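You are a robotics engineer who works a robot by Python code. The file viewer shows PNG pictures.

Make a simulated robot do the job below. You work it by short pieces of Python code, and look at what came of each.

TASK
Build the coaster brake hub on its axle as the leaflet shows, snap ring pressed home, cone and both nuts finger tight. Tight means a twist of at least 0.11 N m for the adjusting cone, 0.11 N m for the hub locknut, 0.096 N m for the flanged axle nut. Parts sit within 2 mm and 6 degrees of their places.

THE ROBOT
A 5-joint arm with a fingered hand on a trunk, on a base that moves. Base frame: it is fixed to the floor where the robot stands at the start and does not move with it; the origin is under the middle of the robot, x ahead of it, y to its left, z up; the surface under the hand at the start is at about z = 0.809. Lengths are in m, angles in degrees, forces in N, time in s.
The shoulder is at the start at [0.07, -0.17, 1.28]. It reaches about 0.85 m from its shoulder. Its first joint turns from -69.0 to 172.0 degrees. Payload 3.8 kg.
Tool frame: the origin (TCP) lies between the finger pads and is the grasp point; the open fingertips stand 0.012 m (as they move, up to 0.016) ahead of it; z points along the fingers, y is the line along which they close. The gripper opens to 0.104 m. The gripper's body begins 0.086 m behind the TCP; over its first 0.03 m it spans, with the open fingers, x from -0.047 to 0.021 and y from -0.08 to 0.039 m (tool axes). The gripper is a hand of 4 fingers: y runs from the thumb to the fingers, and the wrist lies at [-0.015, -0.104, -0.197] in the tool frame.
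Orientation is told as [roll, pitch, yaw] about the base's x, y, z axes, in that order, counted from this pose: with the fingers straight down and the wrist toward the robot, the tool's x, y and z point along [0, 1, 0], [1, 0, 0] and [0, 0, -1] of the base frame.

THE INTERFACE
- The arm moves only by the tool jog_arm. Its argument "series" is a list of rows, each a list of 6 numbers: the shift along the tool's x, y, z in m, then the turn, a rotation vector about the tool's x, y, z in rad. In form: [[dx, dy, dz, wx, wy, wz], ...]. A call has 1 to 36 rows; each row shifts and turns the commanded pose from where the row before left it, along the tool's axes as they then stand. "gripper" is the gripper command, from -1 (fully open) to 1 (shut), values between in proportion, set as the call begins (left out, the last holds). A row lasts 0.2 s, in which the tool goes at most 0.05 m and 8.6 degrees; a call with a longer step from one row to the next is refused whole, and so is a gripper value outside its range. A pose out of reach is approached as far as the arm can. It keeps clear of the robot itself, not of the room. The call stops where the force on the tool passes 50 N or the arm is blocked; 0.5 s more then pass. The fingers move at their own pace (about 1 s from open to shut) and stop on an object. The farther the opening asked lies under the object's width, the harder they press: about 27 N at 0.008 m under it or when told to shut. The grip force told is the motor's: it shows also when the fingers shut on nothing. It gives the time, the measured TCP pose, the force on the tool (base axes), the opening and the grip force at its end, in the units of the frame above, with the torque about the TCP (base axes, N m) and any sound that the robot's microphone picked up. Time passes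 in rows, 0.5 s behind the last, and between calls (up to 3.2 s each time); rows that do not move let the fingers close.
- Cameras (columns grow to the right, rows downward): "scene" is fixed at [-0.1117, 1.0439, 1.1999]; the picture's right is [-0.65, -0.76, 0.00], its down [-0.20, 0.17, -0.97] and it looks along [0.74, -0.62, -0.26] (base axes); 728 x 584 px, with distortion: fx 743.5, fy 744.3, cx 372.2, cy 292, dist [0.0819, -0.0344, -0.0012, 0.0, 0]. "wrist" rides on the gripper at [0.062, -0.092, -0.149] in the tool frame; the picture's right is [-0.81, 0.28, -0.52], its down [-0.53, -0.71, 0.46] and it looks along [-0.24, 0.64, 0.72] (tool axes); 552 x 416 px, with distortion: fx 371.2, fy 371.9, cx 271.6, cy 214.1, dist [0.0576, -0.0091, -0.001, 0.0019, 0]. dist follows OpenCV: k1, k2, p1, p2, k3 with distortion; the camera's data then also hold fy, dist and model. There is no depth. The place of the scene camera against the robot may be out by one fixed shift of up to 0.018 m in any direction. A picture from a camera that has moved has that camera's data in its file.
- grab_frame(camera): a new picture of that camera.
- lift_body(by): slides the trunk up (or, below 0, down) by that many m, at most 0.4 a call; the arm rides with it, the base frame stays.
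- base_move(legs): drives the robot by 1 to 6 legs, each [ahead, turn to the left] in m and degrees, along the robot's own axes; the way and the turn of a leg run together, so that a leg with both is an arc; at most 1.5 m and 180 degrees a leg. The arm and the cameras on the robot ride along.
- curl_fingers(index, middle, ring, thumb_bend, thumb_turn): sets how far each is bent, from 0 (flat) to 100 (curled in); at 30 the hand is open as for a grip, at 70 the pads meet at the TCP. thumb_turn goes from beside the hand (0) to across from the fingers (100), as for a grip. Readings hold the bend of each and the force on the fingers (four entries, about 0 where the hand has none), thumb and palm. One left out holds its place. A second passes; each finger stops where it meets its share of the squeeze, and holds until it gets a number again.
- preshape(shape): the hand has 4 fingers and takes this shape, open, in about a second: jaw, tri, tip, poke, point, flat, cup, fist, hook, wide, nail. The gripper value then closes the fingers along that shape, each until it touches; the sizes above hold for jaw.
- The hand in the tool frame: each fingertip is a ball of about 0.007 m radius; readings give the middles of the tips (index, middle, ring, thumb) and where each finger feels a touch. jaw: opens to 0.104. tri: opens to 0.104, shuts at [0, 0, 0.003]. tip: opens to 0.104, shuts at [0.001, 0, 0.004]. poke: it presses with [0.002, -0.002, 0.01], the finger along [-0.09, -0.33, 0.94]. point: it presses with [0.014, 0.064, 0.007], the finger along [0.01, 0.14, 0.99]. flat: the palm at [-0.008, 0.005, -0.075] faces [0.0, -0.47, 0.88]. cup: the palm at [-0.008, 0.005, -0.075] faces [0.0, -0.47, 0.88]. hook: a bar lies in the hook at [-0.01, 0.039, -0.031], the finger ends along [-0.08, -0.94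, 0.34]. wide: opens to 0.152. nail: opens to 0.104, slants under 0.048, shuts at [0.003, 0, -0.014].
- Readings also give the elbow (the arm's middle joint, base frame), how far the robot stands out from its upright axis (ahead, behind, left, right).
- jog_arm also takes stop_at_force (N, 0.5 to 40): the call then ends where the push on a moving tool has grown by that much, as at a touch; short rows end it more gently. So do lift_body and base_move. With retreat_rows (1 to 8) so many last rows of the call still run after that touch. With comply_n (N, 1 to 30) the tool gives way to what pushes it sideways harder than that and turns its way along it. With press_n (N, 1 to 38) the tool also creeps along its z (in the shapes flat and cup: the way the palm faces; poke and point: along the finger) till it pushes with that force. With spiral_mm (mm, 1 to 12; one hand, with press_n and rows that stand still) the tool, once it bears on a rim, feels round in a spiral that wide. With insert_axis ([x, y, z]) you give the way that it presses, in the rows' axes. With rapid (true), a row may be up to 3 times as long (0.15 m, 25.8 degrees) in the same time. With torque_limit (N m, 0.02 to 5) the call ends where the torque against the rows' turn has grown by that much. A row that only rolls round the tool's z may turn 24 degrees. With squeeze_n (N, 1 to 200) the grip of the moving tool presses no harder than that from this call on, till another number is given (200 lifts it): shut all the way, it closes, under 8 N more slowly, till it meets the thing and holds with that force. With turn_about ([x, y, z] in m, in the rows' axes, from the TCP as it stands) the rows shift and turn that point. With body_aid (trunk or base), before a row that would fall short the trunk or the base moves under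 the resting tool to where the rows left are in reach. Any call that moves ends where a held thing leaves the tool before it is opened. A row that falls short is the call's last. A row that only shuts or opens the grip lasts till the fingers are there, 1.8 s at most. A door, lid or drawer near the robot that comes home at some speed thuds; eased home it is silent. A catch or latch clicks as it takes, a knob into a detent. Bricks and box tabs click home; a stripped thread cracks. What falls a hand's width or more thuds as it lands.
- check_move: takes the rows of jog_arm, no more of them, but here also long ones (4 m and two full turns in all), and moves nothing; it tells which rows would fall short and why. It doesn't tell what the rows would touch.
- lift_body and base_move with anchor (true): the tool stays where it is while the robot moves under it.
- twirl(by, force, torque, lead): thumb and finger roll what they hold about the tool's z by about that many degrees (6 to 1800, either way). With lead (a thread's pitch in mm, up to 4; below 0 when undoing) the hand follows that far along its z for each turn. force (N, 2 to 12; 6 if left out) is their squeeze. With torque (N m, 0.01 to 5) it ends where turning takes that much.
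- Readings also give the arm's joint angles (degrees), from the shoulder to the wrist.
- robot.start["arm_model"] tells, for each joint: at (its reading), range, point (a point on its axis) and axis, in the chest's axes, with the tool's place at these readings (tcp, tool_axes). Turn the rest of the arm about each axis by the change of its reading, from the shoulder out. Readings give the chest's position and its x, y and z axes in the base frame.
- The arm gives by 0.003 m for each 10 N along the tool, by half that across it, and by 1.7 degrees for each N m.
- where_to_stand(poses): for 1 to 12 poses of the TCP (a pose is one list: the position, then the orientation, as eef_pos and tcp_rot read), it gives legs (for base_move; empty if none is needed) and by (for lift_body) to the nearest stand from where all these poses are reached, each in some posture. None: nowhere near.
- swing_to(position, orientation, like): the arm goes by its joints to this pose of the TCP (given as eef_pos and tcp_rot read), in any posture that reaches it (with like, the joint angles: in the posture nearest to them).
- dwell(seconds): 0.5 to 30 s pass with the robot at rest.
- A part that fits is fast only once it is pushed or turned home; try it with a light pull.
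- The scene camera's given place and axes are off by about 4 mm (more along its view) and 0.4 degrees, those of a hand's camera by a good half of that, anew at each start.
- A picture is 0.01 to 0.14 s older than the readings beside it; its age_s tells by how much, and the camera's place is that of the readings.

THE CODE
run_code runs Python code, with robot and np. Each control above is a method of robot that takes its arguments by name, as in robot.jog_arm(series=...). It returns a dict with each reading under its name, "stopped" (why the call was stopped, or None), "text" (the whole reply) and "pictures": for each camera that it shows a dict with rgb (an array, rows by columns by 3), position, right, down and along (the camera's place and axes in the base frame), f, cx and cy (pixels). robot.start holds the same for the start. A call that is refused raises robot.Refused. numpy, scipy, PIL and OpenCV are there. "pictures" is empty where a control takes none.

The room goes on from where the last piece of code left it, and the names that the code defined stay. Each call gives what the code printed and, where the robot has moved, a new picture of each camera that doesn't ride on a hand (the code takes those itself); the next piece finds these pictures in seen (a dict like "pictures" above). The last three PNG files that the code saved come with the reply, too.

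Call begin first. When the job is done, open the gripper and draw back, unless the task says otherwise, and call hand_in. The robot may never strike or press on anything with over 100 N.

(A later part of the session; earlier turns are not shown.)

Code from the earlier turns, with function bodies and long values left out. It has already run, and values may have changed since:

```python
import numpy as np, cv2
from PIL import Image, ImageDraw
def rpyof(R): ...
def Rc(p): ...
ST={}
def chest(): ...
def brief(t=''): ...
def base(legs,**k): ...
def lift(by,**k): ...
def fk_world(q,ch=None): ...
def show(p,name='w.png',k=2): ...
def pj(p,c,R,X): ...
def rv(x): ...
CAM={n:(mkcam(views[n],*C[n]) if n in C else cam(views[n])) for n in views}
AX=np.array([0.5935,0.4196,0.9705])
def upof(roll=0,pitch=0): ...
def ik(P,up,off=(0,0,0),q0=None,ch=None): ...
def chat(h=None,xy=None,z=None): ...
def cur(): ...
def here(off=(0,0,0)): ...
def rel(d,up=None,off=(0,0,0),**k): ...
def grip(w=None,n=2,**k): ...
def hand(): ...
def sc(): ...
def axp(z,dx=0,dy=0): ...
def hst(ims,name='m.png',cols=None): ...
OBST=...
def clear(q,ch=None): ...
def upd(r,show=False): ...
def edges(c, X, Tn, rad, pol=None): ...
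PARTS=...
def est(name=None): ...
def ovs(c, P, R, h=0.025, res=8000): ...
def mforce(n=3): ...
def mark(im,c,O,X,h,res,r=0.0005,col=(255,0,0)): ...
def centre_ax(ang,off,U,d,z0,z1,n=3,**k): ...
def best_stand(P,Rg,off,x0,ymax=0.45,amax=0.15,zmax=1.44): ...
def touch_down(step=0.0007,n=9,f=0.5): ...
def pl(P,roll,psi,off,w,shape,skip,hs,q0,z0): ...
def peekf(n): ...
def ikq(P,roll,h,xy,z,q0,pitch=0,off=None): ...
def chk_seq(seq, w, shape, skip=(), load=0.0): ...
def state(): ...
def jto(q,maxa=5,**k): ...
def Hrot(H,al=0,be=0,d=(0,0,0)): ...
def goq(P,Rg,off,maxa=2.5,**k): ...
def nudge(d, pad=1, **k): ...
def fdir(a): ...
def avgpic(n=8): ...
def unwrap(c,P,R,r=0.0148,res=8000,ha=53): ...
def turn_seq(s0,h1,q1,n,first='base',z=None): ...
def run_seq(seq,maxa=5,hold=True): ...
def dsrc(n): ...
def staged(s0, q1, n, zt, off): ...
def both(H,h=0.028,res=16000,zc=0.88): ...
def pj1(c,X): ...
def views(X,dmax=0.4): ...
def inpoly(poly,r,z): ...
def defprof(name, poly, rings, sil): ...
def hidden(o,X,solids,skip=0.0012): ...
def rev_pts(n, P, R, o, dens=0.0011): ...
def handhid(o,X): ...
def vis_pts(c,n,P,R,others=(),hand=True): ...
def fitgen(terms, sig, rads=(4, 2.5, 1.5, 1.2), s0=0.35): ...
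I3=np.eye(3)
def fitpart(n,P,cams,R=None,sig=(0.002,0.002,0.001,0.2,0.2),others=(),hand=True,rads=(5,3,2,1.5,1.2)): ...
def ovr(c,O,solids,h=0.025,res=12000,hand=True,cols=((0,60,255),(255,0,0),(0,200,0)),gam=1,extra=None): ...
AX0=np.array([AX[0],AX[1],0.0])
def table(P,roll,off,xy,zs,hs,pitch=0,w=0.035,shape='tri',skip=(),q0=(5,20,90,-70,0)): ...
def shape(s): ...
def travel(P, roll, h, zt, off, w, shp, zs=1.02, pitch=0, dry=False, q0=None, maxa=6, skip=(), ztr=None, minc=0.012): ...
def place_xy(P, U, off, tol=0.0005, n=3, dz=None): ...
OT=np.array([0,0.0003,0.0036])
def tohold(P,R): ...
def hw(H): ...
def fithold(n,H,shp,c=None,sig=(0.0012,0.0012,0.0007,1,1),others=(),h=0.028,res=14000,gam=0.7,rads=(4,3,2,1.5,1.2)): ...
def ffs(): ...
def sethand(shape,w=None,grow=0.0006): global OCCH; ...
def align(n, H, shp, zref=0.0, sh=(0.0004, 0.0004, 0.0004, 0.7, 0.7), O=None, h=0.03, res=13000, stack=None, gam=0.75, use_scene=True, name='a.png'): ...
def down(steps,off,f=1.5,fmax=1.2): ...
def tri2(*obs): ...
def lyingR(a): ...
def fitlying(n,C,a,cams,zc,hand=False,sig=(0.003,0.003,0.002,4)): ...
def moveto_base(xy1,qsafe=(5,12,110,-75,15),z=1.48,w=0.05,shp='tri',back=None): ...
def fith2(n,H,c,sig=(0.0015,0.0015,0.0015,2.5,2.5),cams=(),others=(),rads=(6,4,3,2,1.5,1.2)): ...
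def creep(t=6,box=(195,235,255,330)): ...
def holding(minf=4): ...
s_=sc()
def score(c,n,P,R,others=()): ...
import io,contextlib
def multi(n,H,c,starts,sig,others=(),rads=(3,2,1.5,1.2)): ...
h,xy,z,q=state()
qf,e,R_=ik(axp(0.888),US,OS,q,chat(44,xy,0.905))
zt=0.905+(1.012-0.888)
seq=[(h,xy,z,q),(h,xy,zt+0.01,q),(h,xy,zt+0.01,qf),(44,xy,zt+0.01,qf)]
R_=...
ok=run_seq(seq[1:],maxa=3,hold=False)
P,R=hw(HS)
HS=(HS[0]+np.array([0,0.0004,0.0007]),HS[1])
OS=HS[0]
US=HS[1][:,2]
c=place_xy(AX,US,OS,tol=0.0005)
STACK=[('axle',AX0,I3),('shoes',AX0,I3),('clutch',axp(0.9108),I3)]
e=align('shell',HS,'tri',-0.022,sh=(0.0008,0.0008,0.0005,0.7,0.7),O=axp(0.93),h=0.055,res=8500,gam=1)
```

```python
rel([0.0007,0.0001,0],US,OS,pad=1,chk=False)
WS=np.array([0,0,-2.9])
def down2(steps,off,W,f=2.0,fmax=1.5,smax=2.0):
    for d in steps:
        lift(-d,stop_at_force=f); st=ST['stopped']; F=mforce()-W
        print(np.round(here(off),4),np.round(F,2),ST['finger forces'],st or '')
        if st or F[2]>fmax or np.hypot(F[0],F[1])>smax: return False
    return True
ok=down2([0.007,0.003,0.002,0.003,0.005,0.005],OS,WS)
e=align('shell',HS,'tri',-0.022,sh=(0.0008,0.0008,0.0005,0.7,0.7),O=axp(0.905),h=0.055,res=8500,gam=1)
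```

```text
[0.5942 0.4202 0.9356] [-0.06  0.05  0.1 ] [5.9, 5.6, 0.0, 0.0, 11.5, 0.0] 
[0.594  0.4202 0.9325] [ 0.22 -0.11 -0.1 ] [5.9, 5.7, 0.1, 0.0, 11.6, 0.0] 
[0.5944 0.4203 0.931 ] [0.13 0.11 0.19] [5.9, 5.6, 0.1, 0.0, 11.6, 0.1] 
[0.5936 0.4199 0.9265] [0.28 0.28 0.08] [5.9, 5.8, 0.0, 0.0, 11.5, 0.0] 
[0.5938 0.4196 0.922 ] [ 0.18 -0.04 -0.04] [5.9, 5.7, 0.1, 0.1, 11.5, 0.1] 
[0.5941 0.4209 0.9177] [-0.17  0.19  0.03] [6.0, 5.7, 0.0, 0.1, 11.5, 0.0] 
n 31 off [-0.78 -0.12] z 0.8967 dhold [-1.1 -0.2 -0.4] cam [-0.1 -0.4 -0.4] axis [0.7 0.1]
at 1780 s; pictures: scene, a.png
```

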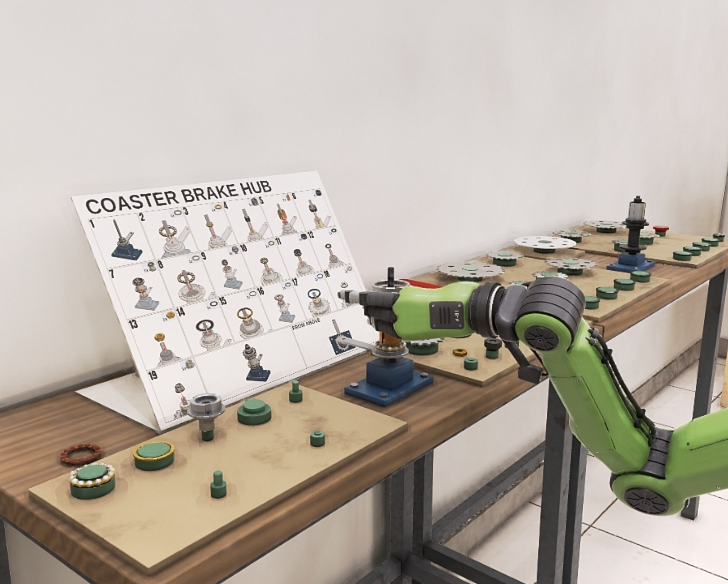

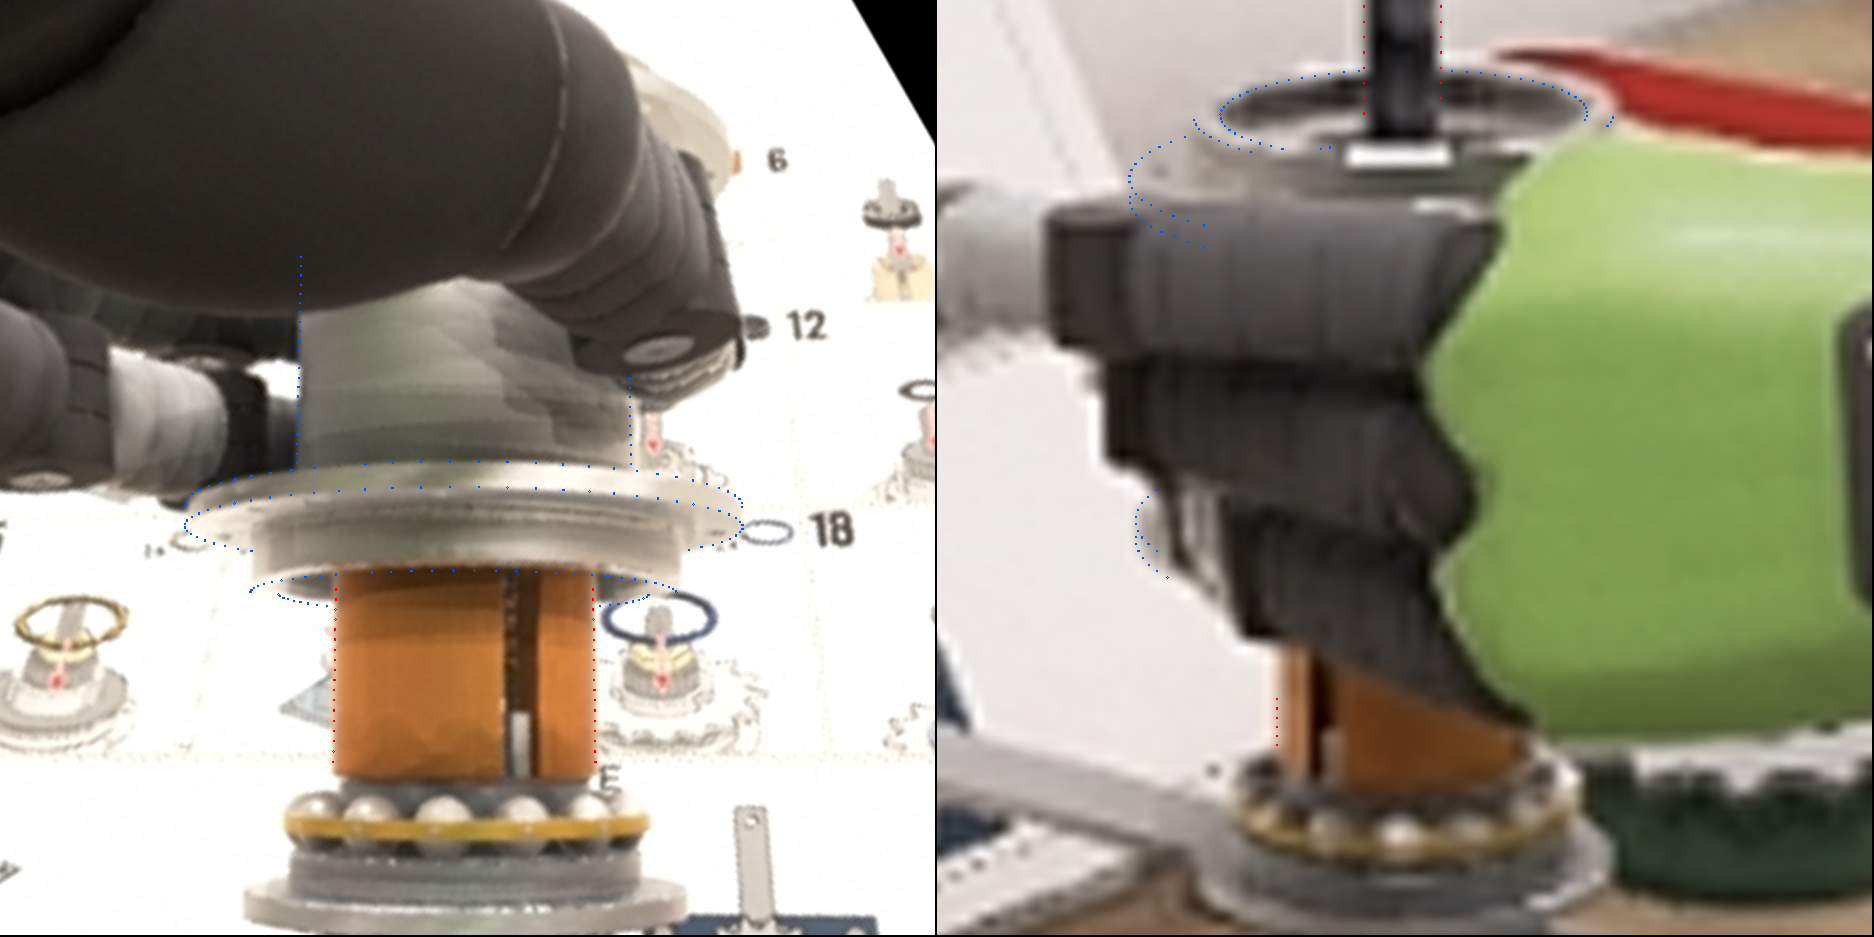

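```python
ok=down2([0.002,0.002,0.003,0.006,0.007,0.005],OS,WS)
c=est(); print(here(OS))
if ok: ok=down2([0.002,0.001,0.001,0.001,0.001,0.001,0.001,0.001],OS,WS,fmax=2.3)
e=align('shell',HS,'tri',-0.0295,sh=(0.0008,0.0008,0.0005,0.7,0.7),O=axp(0.885),h=0.055,res=8500,gam=1)
```

```text
[0.5933 0.4202 0.9143] [ 0.42  0.05 -0.19] [5.9, 5.7, 0.1, 0.1, 11.4, 0.1] 
[0.5933 0.421  0.914 ] [-0.17 -0.13 -0.18] [5.9, 5.7, 0.0, 0.0, 11.5, 0.0] 
[0.5923 0.4201 0.9102] [-0.09  0.11  0.18] [5.9, 5.8, 0.0, 0.0, 11.6, 0.0] 
[0.5935 0.4201 0.9054] [-0.28  0.03 -0.15] [6.0, 5.7, 0.0, 0.0, 11.5, 0.0] 
[0.5939 0.4209 0.8983] [-0.19 -0.01 -0.17] [5.9, 5.6, 0.0, 0.1, 11.4, 0.0] 
[0.594  0.4201 0.8924] [-0.03  0.02 -0.05] [5.9, 5.7, 0.0, 0.0, 11.4, 0.0] 
[0.5941 0.4204 0.8926]
[0.5937 0.4219 0.8909] [ 0.25 -0.03 -0.24] [5.9, 5.6, 0.0, 0.0, 11.5, 0.0] 
[0.5932 0.4195 0.889 ] [-0.07 -0.19 -0.19] [5.9, 5.7, 0.0, 0.0, 11.5, 0.0] 
[0.5934 0.4195 0.8886] [-0.43  0.35  1.39] [6.0, 5.5, 0.0, 0.0, 11.5, 0.0] 
STOPPED: the force on the tool changed by as much as was asked; the commanded pose is now the measured one
[0.5935 0.4211 0.8886] [ 0.37 -0.32  2.48] [5.9, 5.6, 0.1, 0.0, 11.7, 0.1] the force on the tool changed by as much as was asked; the commanded pose is now the measured one
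n 0 off [-0.77 -0.2 ] z 0.8606 dhold [ 0.  -0.2 -0.1] cam [-0.8 -1.5  1.8] axis [0.3 0.2]
at 1796 s; pictures: scene, a.png
```

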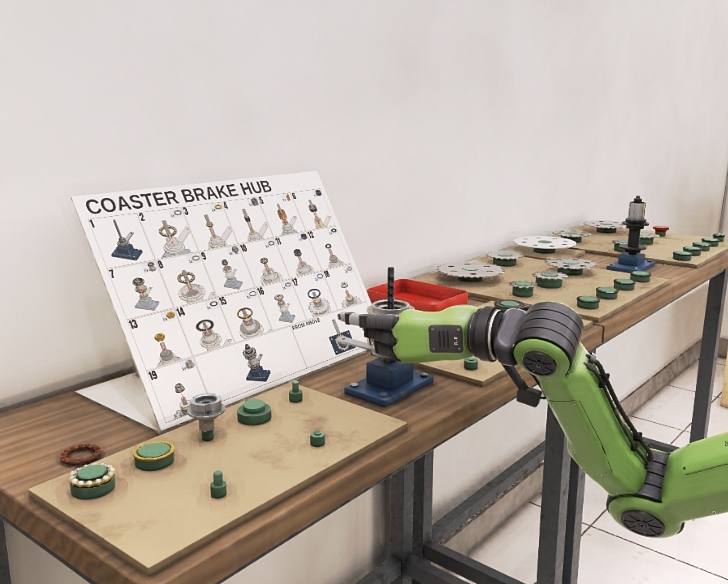

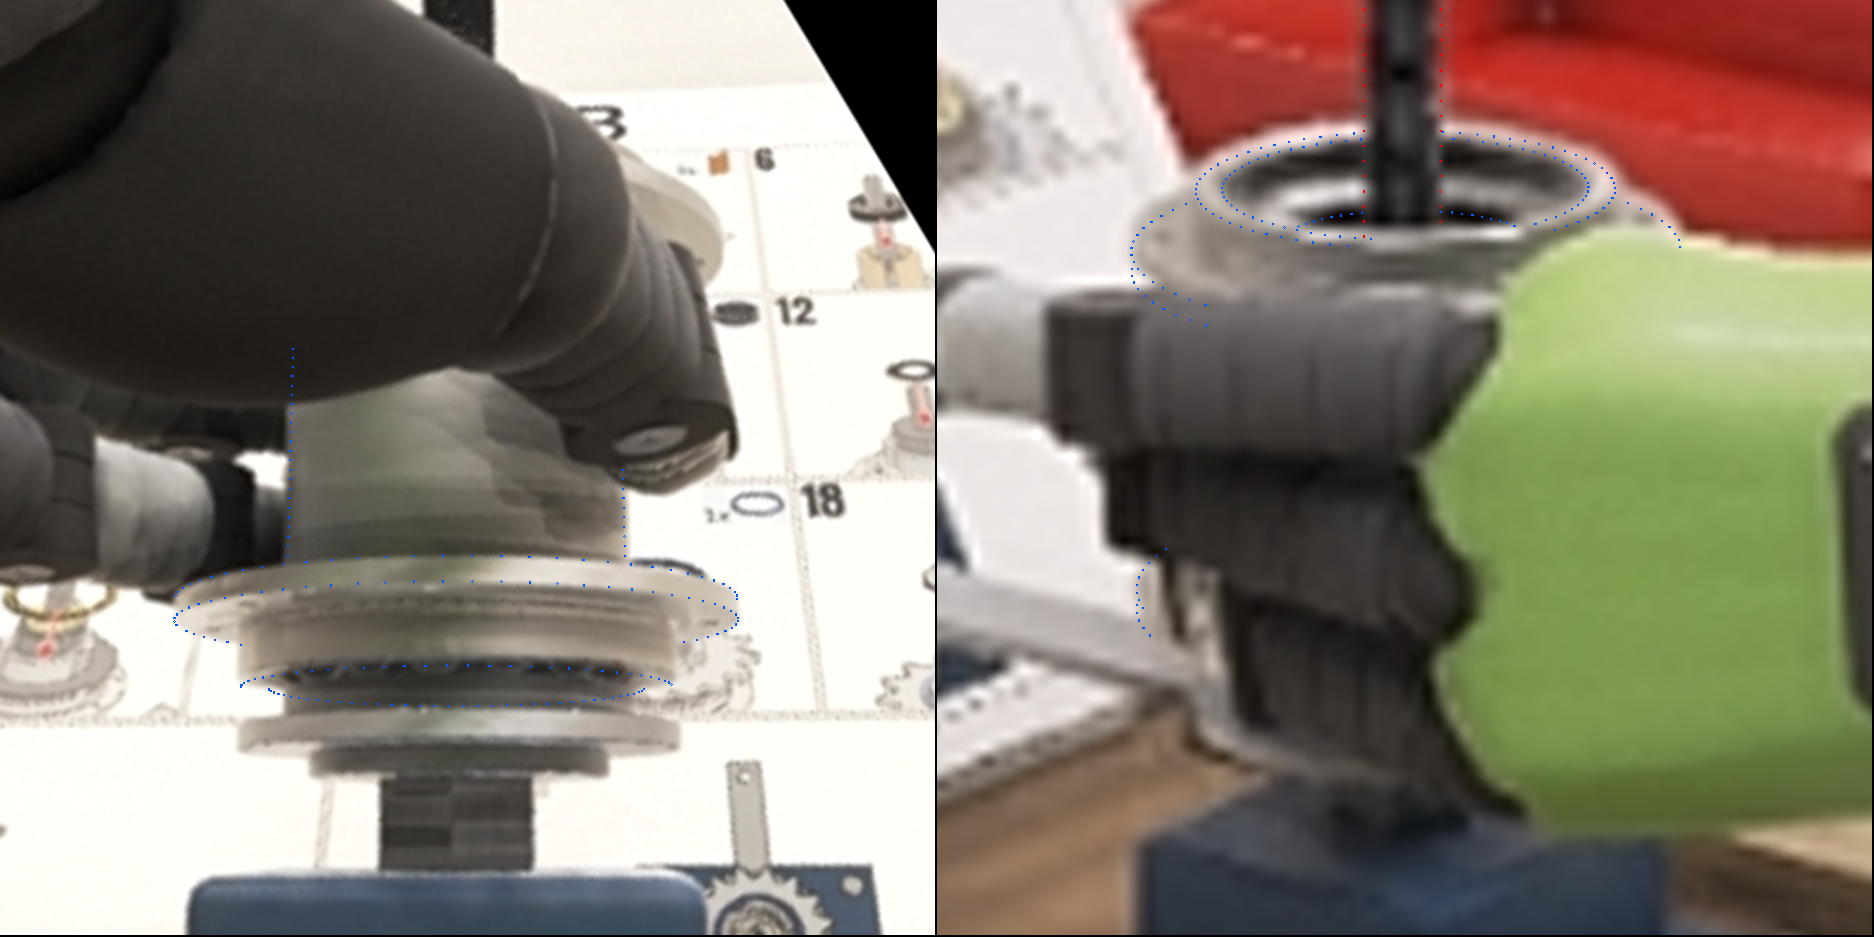

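```python
r=upd(robot.curl_fingers(index=46,middle=46,thumb_bend=48)); hand()
upd(robot.dwell(seconds=1)); hand(); print(ST['mean force'])
zt_=cur()[1][:,2].copy(); zt_[2]=0
```

```text
op 0.0606 g 0.0 ff [0.0, 0.0, 0.0, 0.1, 0.1, 0.0] bend [46.0, 46.0, 22.0, 45.0, 100.0] tips [[5.5, 39.4, 4.1], [-11.8, 37.5, 3.7], [-27.7, 70.2, -3.8], [-3.8, -36.0, 2.9]] {}
op 0.0606 g 0.1 ff [0.0, 0.0, 0.0, 0.0, 0.1, 0.1] bend [46.0, 46.0, 22.0, 45.0, 100.0] tips [[5.5, 39.4, 4.1], [-11.8, 37.5, 3.7], [-27.7, 70.2, -3.8], [-3.8, -36.0, 2.9]] {}
[-0.02, -0.09, -0.06]
at 1799 s; pictures: scene
```

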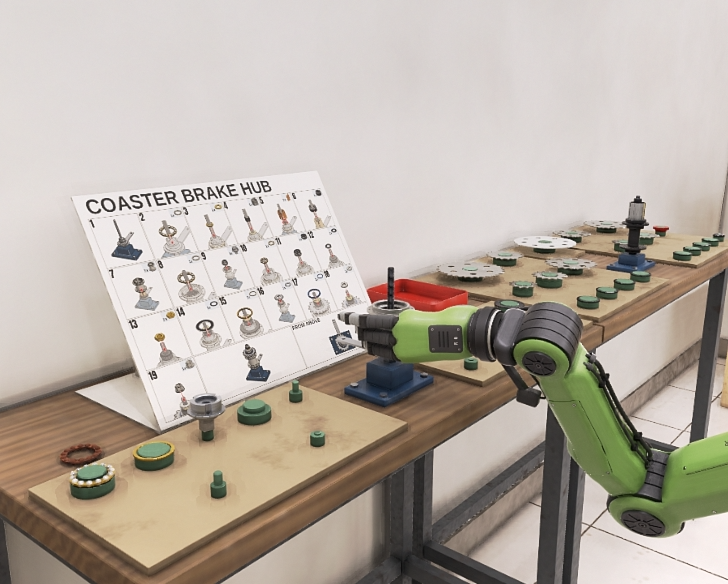

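```python
rel(-zt_*0.055,None,OS,step=0.01,chk=False,stop_at_force=2.5); brief()
lift(0.05); c=est(); s_=sc(); sethand('tri',0.06); CAM['sh1']=c
Pk,Rk=fitpart('shell',axp(0.8895),[c,s_],sig=(0.0007,0.0007,0.001,1,1),others=STACK[:1])
hst([ovr(x,axp(0.885),[('shell',Pk,Rk)]+STACK[:1],0.048,9500,cols=((0,60,255),(255,0,0))) for x in (c,s_)],'a.png')
```

```text
t 1801.1 p [0.537, 0.4326, 0.8869] rpy [-86.5, 3.0, 77.0] F [-0.7, -1.0, -0.1] T [-0.01, 0.01, 0.03] op 0.0606 g 0.0 q [31.4, 31.9, 134.3, -85.1, -63.5] base [-0.1132, 0.3085, 44.0] cz 0.9041
shell [0.5922 0.4205 0.8898] d [-1.3  0.9  0.3] sd [0.15 0.06 0.06] tilt [ 0.6 -0.4]
at 1802 s; pictures: scene, a.png
```

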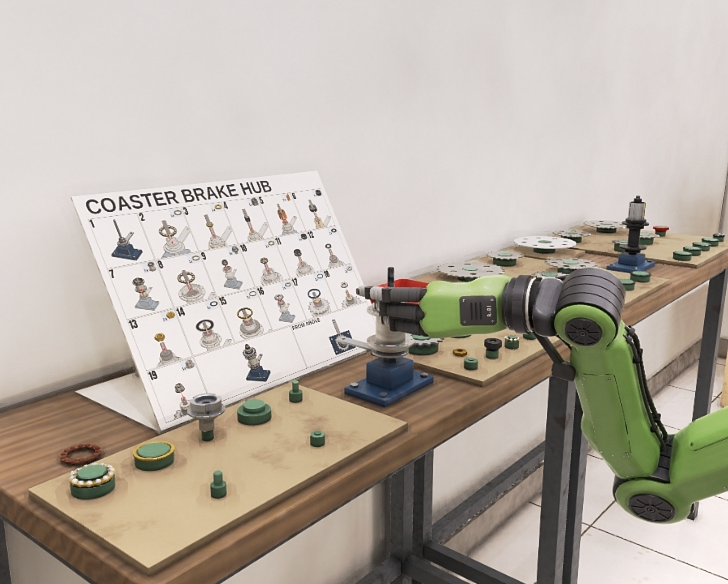

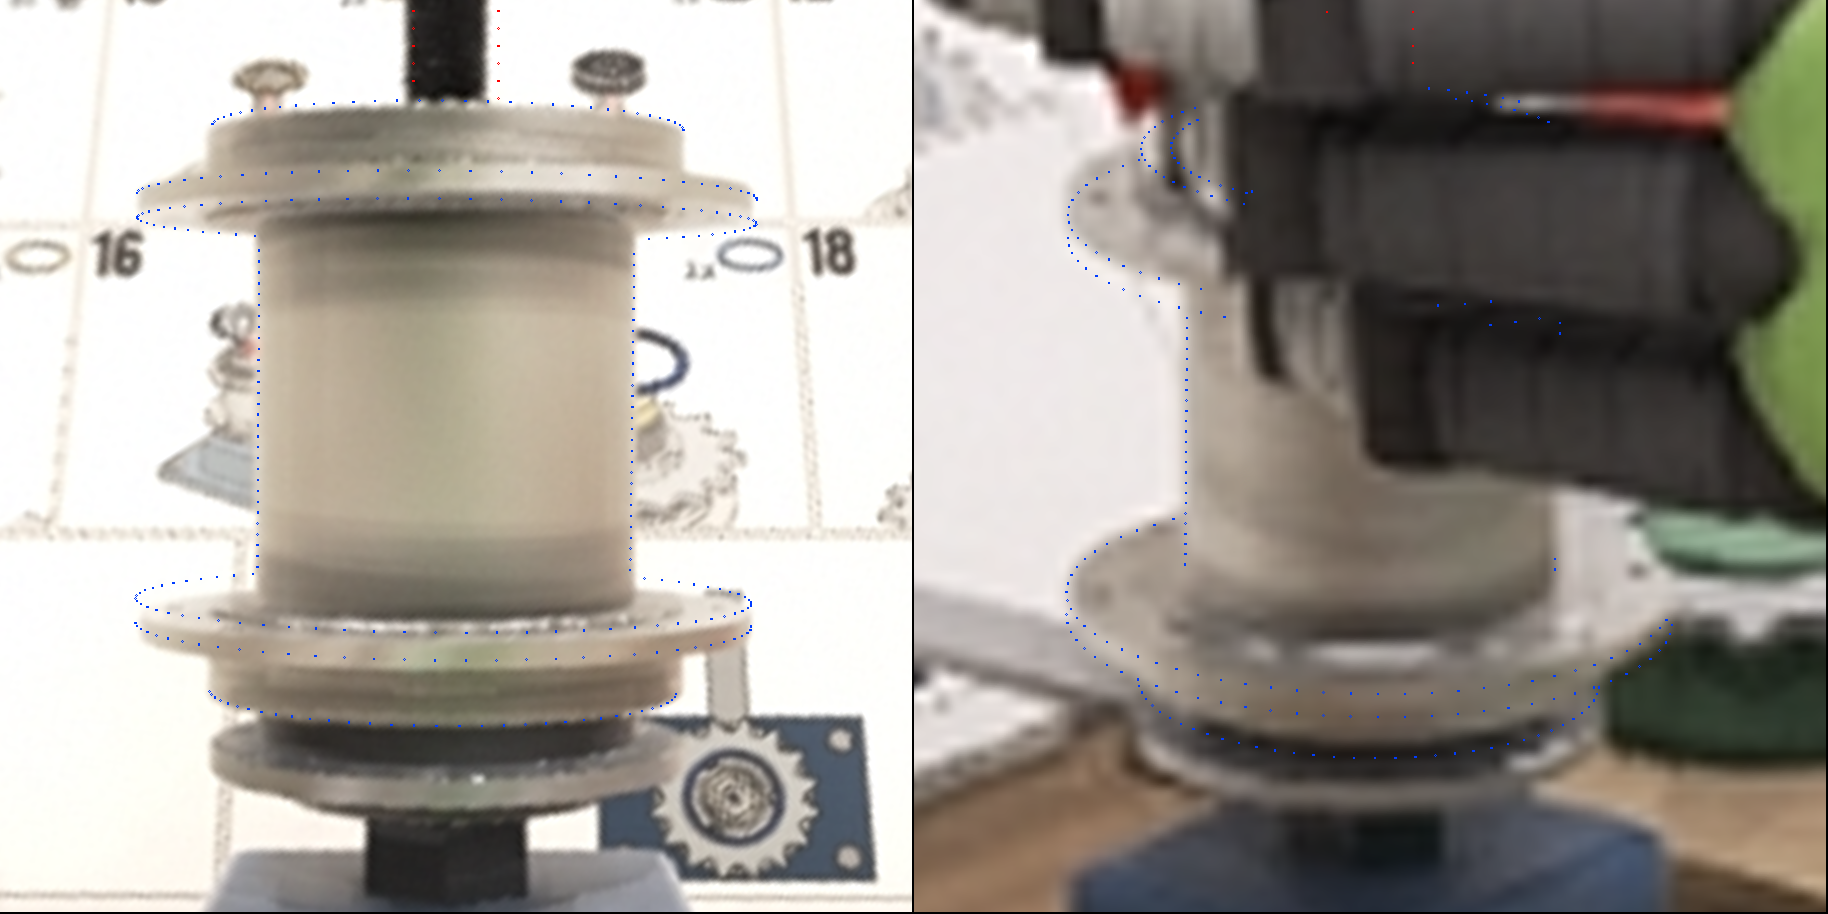

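```python
PARTS['hub']=(AX[0],AX[1],0.032,0.919); PARTS.pop('shoes',None)
OBST['hub']=([AX[0],AX[1],0.86],[AX[0],AX[1],0.90],0.035)
STACK=[('axle',AX0,I3),('shell',axp(0.8896),I3)]
rel(-zt_*0.02,None,OS,step=0.01,chk=False)
h,xy,z,q=state()
qs=np.array([8,14,108,-75,10.])
seq=[(h,xy,z,q),(h,xy,1.33,q),(h,xy,1.33,np.array([20,22,118,-82,-25.])),(h,xy,1.48,np.array([20,22,118,-82,-25.])),(h,xy,1.48,qs)]
print(chk_seq(seq,0.06,'tri'))
ok=run_seq(seq[1:],maxa=7,hold=False); brief()
shape('tri'); grip(0.056,n=2,squeeze_n=3); hand()
base([[0.16,0]]); brief()
print(views([0.5733,0.827,0.825])[:5])
PCG=np.array([0.5733,0.827,0.8252])
hst([ovs(CAM[k],PCG,None,0.028,11000) for _,k,_ in views(PCG)[:2]]+[ovs(sc(),PCG,None,0.028,11000)],'a.png')
table(PCG,3,OT,chest()[0][:2],(1.30,1.38),(54,60,66),w=0.056,skip=('cage1',))
```

```text
((0.0455, (45.5, 'index0', 'hub'), (0.115, 'wrist-table'), [0.518, 0.438, 0.938]), np.float64(0.938))
 t 1815.0 p [0.4563, 0.4919, 1.0682] rpy [-7.0, -5.6, 35.1] F [-0.1, 1.1, 0.5] T [0.0, -0.01, 0.0] op 0.0606 g 0.1 q [8.3, 13.9, 107.6, -74.9, 10.1] base [-0.1132, 0.3085, 44.0] cz 1.4812
op 0.0555 g 0.1 ff [0.1, 0.0, 0.0, 0.0, 0.0, 0.1] bend [48.0, 49.0, 95.0, 49.0, 100.0] tips [[8.7, 34.9, 4.6], [-9.8, 35.5, 3.8], [-25.4, -7.6, -55.8], [-0.3, -34.7, 3.4]] {}
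 t 1819.3 p [0.5739, 0.6094, 1.0656] rpy [-7.1, -5.5, 35.4] F [0.1, 0.2, -1.2] T [0.0, -0.01, 0.01] op 0.0558 g 0.1 q [8.3, 13.9, 107.6, -74.9, 10.0] base [0.0024, 0.428, 44.3] cz 1.4809
[(np.float64(0.274), 'e2', [292.0, 211.0]), (np.float64(0.298), 'g7', [171.0, 114.0]), (np.float64(0.326), 'd3', [265.0, 138.0]), (np.float64(0.326), 'g5', [197.0, 127.0]), (np.float64(0.33), 'f3', [169.0, 126.0])]
z 1.30 h 54 psi 40 [30.0, 6.0, 66.0, -60.0, 14.0] m 29 (0.078, 'wrist-table') [(27.2, 'middle0', 'leaflet'), (30.5, 'middle1', 'leaflet')]
z 1.30 h 60 psi 35 [26.0, 13.0, 72.0, -63.0, 24.0] m 36 (0.078, 'wrist-table') [(26.6, 'middle0', 'leaflet'), (29.8, 'middle1', 'leaflet')]
z 1.30 h 66 psi 30 [21.0, 19.0, 76.0, -66.0, 36.0] m 42 (0.078, 'wrist-table') [(26.2, 'middle0', 'leaflet'), (29.3, 'middle1', 'leaflet')]
z 1.38 h 54 psi 41 [33.0, 6.0, 45.0, -41.0, 13.0] m 29 (0.078, 'wrist-table') [(27.3, 'middle0', 'leaflet'), (30.7, 'middle1', 'leaflet')]
z 1.38 h 60 psi 37 [28.0, 11.0, 53.0, -45.0, 22.0] m 34 (0.078, 'wrist-table') [(26.9, 'middle0', 'leaflet'), (30.1, 'middle1', 'leaflet')]
z 1.38 h 66 psi 34 [23.0, 17.0, 58.0, -48.0, 32.0] m 40 (0.078, 'wrist-table') [(26.5, 'middle0', 'leaflet'), (29.6, 'middle1', 'leaflet')]
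at 1819 s; pictures: scene, a.png
```

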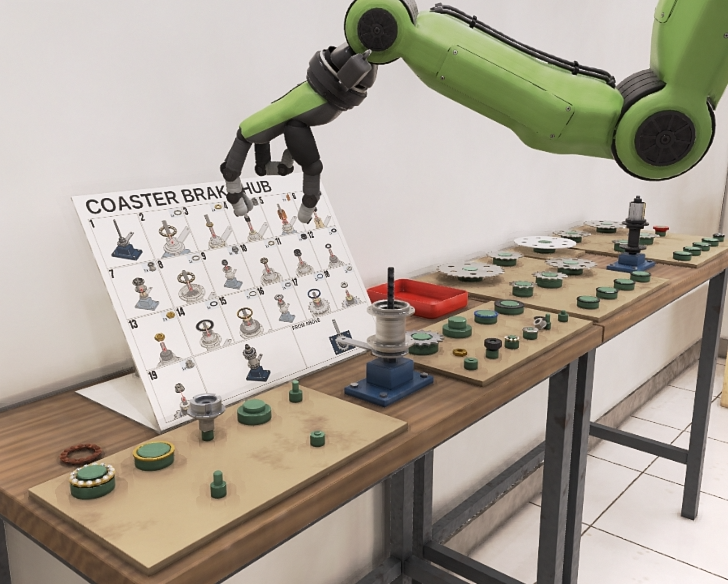

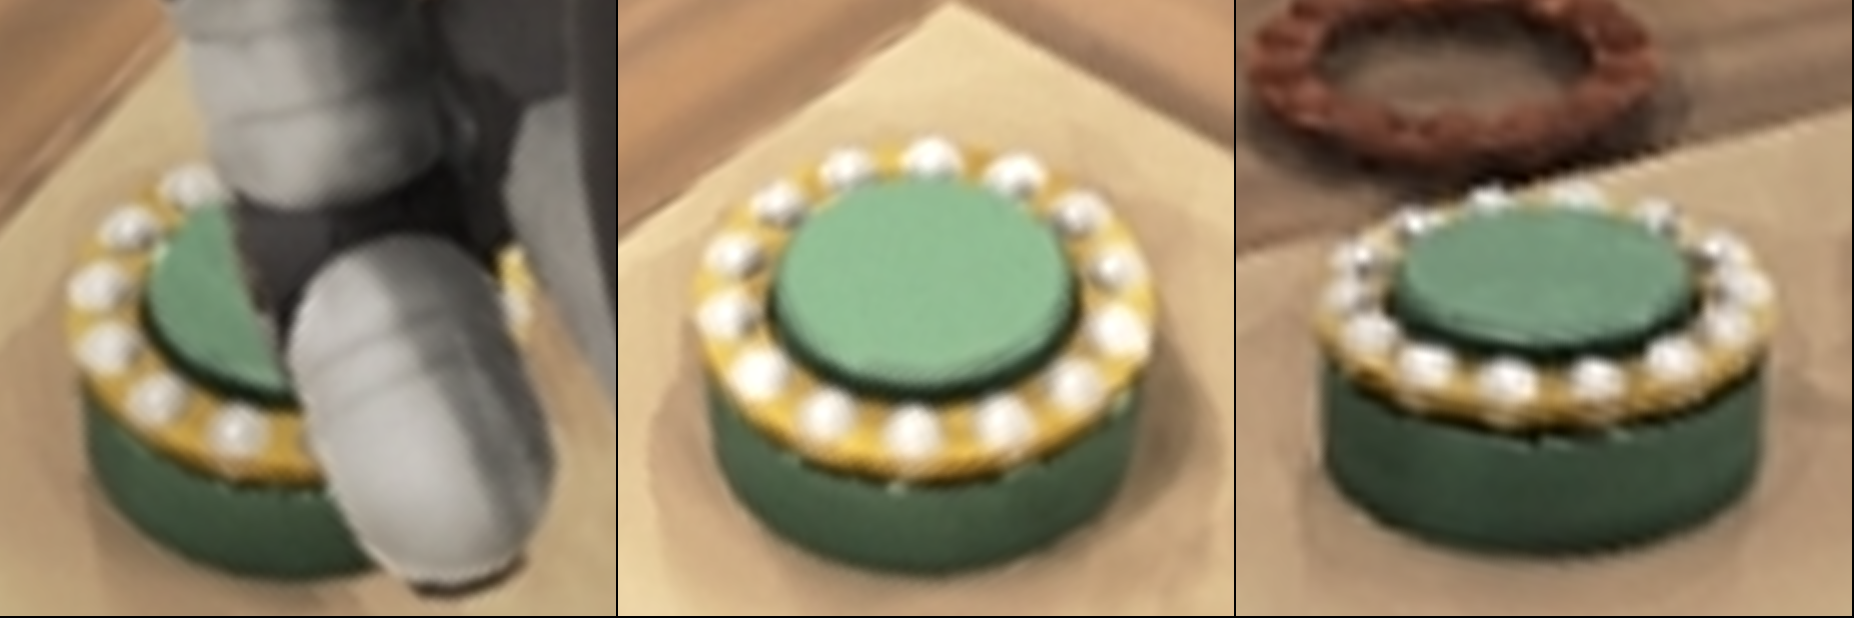

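```python
defprof('cage',[(14.8,-1.15),(20.7,-1.15),(20.7,1.15),(14.8,1.15)],[(20.7,1.1),(20.7,-1.15),(14.8,1.15)],[])
defprof('cagepeg',[(0,-16),(20,-16),(20,-3.2),(13.5,-3.2),(13.5,3),(0,3)],[(20,-16),(13.3,2.8)],[(20,-15,20,-4)])
UT=np.array([0,0.022,-1.0]); UT/=np.linalg.norm(UT); print(upof(0,1.3),UT)
PT_=-1.26 if upof(0,1.3)[1]<0 else 1.26
travel(PCG+[0,0,0.04],0,60,1.36,OT,0.056,'tri',zs=0.96,pitch=PT_)
c=place_xy(PCG,UT,OT); s_=sc(); sethand('tri')
def fit2(n1,n2,P,cams,sig=(0.0015,0.0015,0.0007),rads=(4,3,2,1.5,1.2)):
    P=np.array(P,float)
    terms=[]
    for c in cams: terms+=[(c,lambda x:(n1,P+x,I3),lambda x:[(n2,P+x,I3)],True),(c,lambda x:(n2,P+x,I3),lambda x:[(n1,P+x,I3)],True)]
    x,C=fitgen(terms,sig,rads); print(n1,np.round(P+x,4),np.round(x*1e3,1)); return P+x
Pa=fit2('cage','cagepeg',PCG,[c,s_]); Pb=fit2('cage','cagepeg',PCG,[c]); print(here(OT))
hst([ovr(x,PCG,[('cage',Pa,I3),('cagepeg',Pa,I3)],0.032,12000) for x in (c,s_)],'a.png')
```

```text
[ 0.     -0.0227 -0.9997] [ 0.      0.022  -0.9998]
travel (0.1078, (107.8, 'middle0', 'leaflet'), (0.205, 'wrist-leaf'), [0.573, 0.827, 0.989]) 0.989 psi 40.7 q [25.0, 12.0, 68.0, -57.0, 18.0] end (0.0308, (30.8, 'thumb0', 'cage1'), (0.118, 'wrist-table'))
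 t 1826.6 p [0.5679, 0.8261, 0.8698] rpy [-0.1, -1.3, 41.0] F [-0.1, -0.2, 0.4] T [0.0, 0.03, -0.01] op 0.0558 g 0.2 q [25.2, 12.0, 69.2, -57.9, 17.6] base [0.0059, 0.4249, 60.2] cz 1.3587
cage [0.5722 0.8278 0.8264] [-1.1  0.8  1.2]
cage [0.5732 0.8282 0.8245] [-0.1  1.2 -0.7]
[0.5736 0.8274 0.8665]
at 1827 s; pictures: scene, a.png
```

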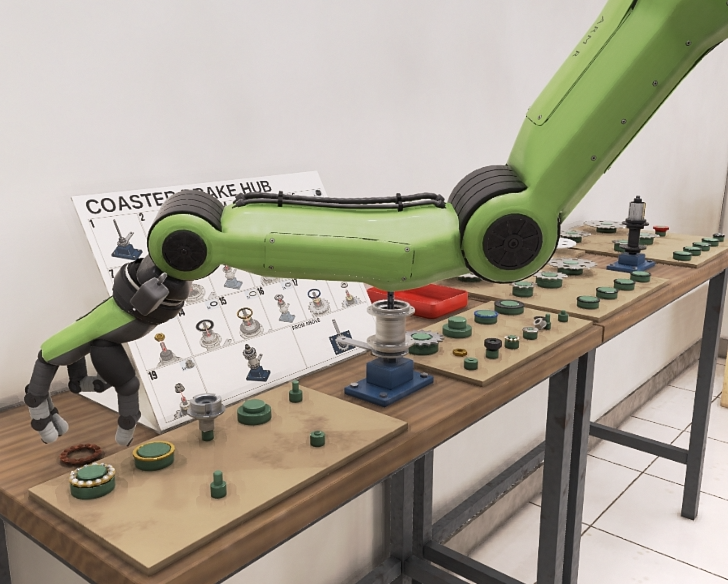

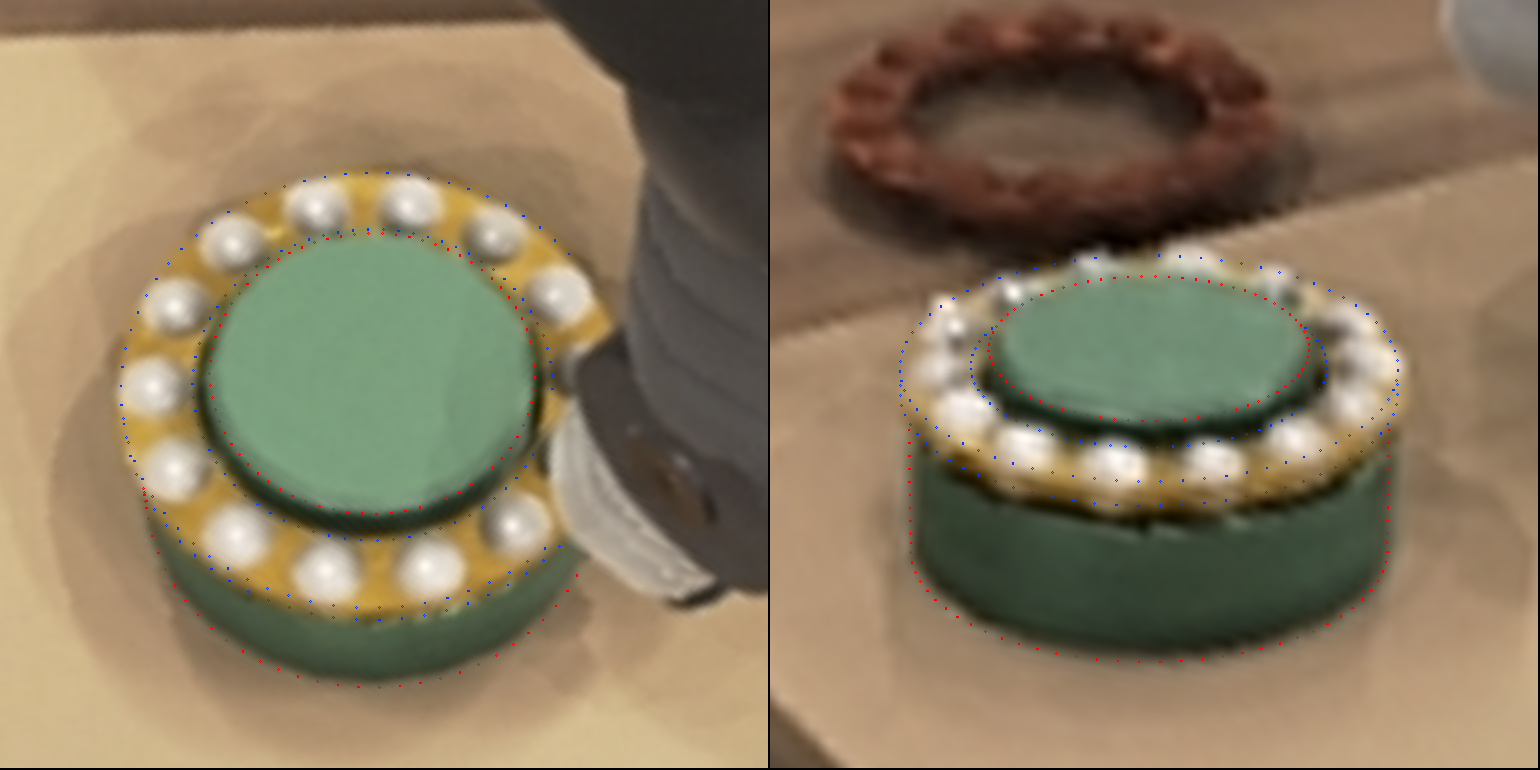

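```python
PCG=np.array([0.5728,0.8279,0.8258])
def zavg(off,zs):
    # go down by the trunk in the given steps and average the height readings
    out=[]; tot=0
    for d in zs:
        lift(-d,stop_at_force=2); tot+=d; est(); out.append(here(off)+[0,0,tot])
        if ST['stopped']: break
    m=np.mean(out,0)-[0,0,tot]; print('avg',np.round(m,4),np.round(np.std(out,0)*1e3,1)); return m
m=zavg(OT,[0.02,0.004,0.004,0.003])
rel(np.r_[(PCG-m)[:2],0],None,OT,pad=1,chk=False)
lift(PCG[2]-m[2],stop_at_force=2); print(mforce(),ffs())
c=est(); s_=sc(); sethand('tri'); Pb=fit2('cage','cagepeg',PCG,[c]); print(np.round(cur()[1].T@(Pb-here(OT))*1e3,1),here(OT))
def tipsov(c,O,solids,h,res,gam=1):
    im=Image.fromarray(ovr(c,O,solids,h,res,gam=gam)); t,Rt=cur(); tp=t+np.array(ST['fingertips'])@Rt.T
    mark(im,c,np.array(O),tp[[0,1,3]],h,res,0.007,(0,255,255)); mark(im,c,np.array(O),tp[[0,1,3]],h,res,0.0002,(0,255,255)); return np.array(im)
hst([tipsov(x,PCG,[('cage',P_,I3),('cagepeg',P_,I3)],0.046,9500) for x,P_ in ((c,Pb),(s_,Pa))],'a.png')
```

```text
avg [0.5743 0.8271 0.8366] [0.2 0.4 0.3]
[ 0.    0.   -0.05] (0.0558, [0.0, 0.0, 0.0, 0.0, 0.1, 0.0], [])
cage [0.5738 0.8278 0.8255] [ 1.  -0.1 -0.3]
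[-1.   0.6  0.1] [0.5727 0.8282 0.8256]
at 1834 s; pictures: scene, a.png
```

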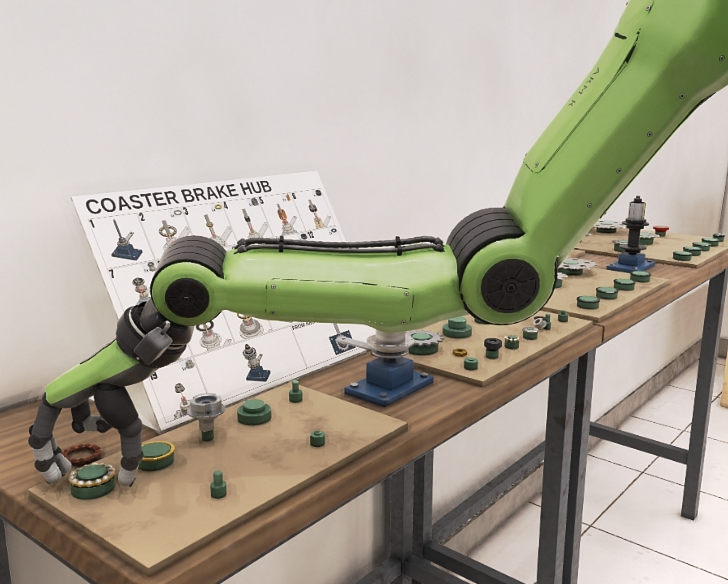

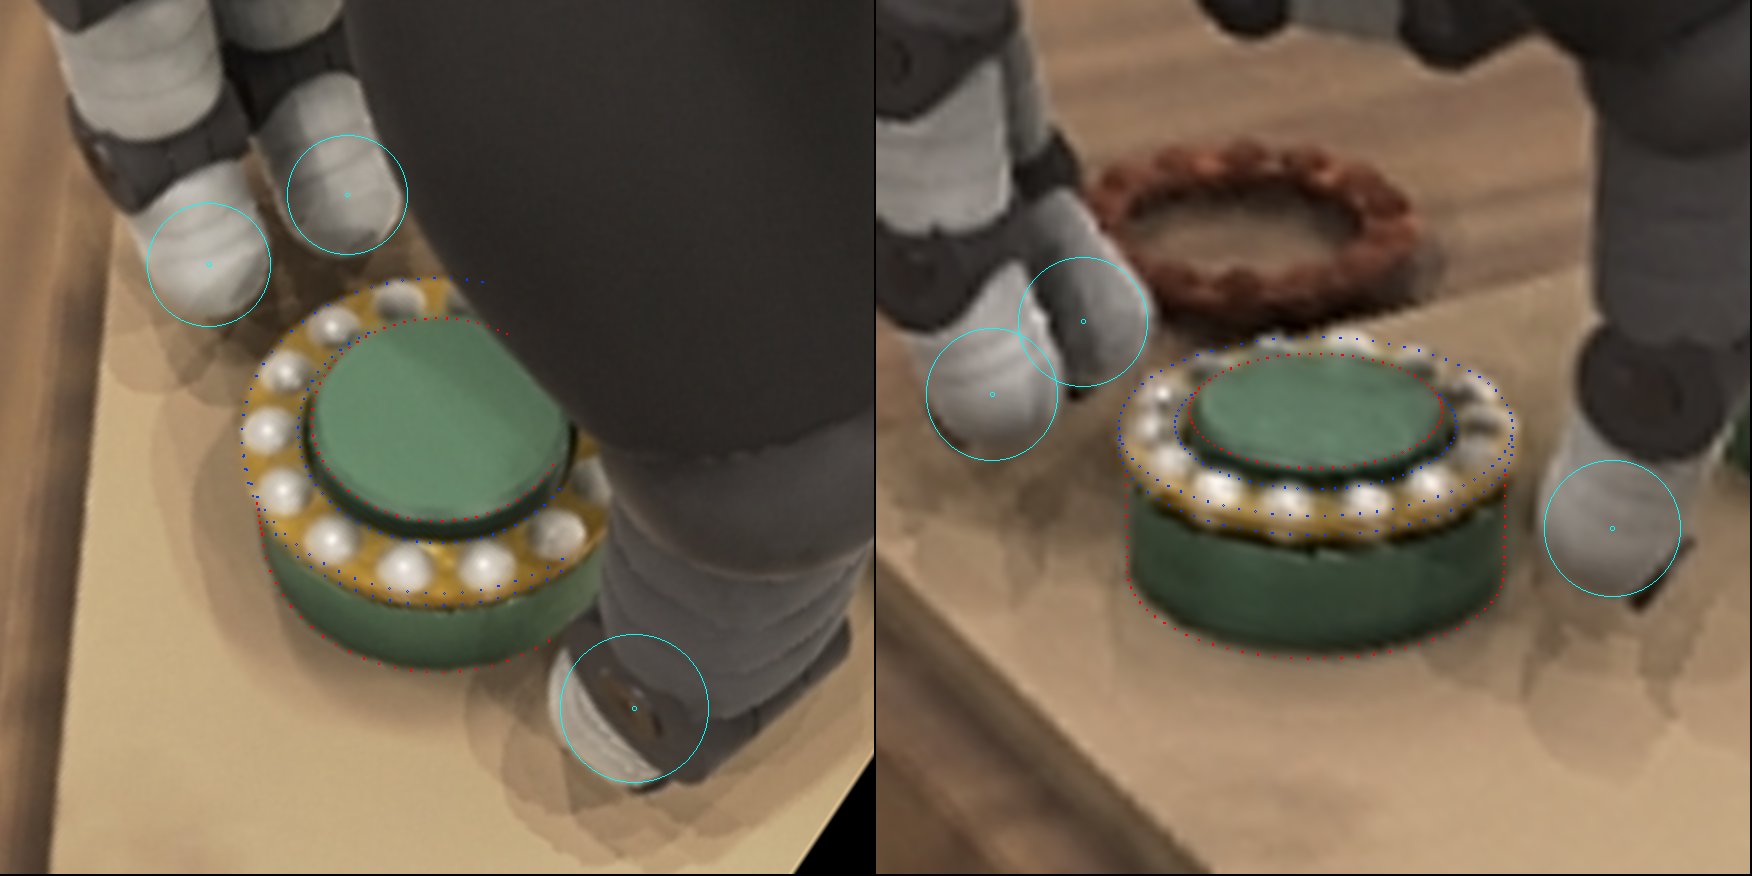

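```python
r=grip(None,n=8,squeeze_n=3); print(ffs(),mforce())
c=est(); HG=tohold(Pb,I3)
if not ST['stopped'] and ST['opening']>0.03:
    lift(0.003,stop_at_force=2); print(ffs(),mforce())
    lift(0.008,stop_at_force=2); print(ffs(),mforce())
    upd(robot.dwell(seconds=2)); print(ffs())
c=est(); s_=sc(); sethand('tri')
HG=fith2('cage',HG,c,sig=(0.001,0.001,0.0007,1.5,1.5),cams=(),rads=(4,3,2,1.5,1.2))
P,R=hw(HG); print(np.degrees(R[:2,2])); hst([ovr(x,P,[('cage',P,R)],0.036,11000) for x in (c,s_)],'a.png')
```

```text
(0.0359, [1.5, 2.1, 0.0, 0.0, 2.5, 0.0], [[6.2, 20.0, 4.4], [-7.8, 20.1, 4.5], None, [-1.2, -21.2, 2.2]]) [1.11 0.02 0.43]
(0.0358, [1.5, 1.9, 0.0, 0.1, 2.5, 0.0], [[5.2, 19.8, 4.1], [-7.9, 18.3, 4.1], None, [-1.0, -20.7, 2.7]]) [ 0.83  0.38 -0.45]
(0.0354, [1.3, 1.7, 0.0, 0.0, 3.0, 0.1], [[5.5, 18.8, 3.8], [-8.0, 19.2, 3.6], None, [-0.4, -21.7, 2.7]]) [-0.12 -0.38  0.01]
(0.0354, [1.3, 1.8, 0.1, 0.0, 3.0, 0.0], [[5.9, 18.9, 3.2], [-7.2, 18.5, 3.7], None, [-0.3, -22.4, 3.2]])
hold [-0.6 -0.9  4. ] axis [ 0.006  0.018 -1.   ] sd [0.19 0.38 0.59] [0.77 0.51]
[-0.3091  0.1434]
at 1842 s; pictures: scene, a.png
```

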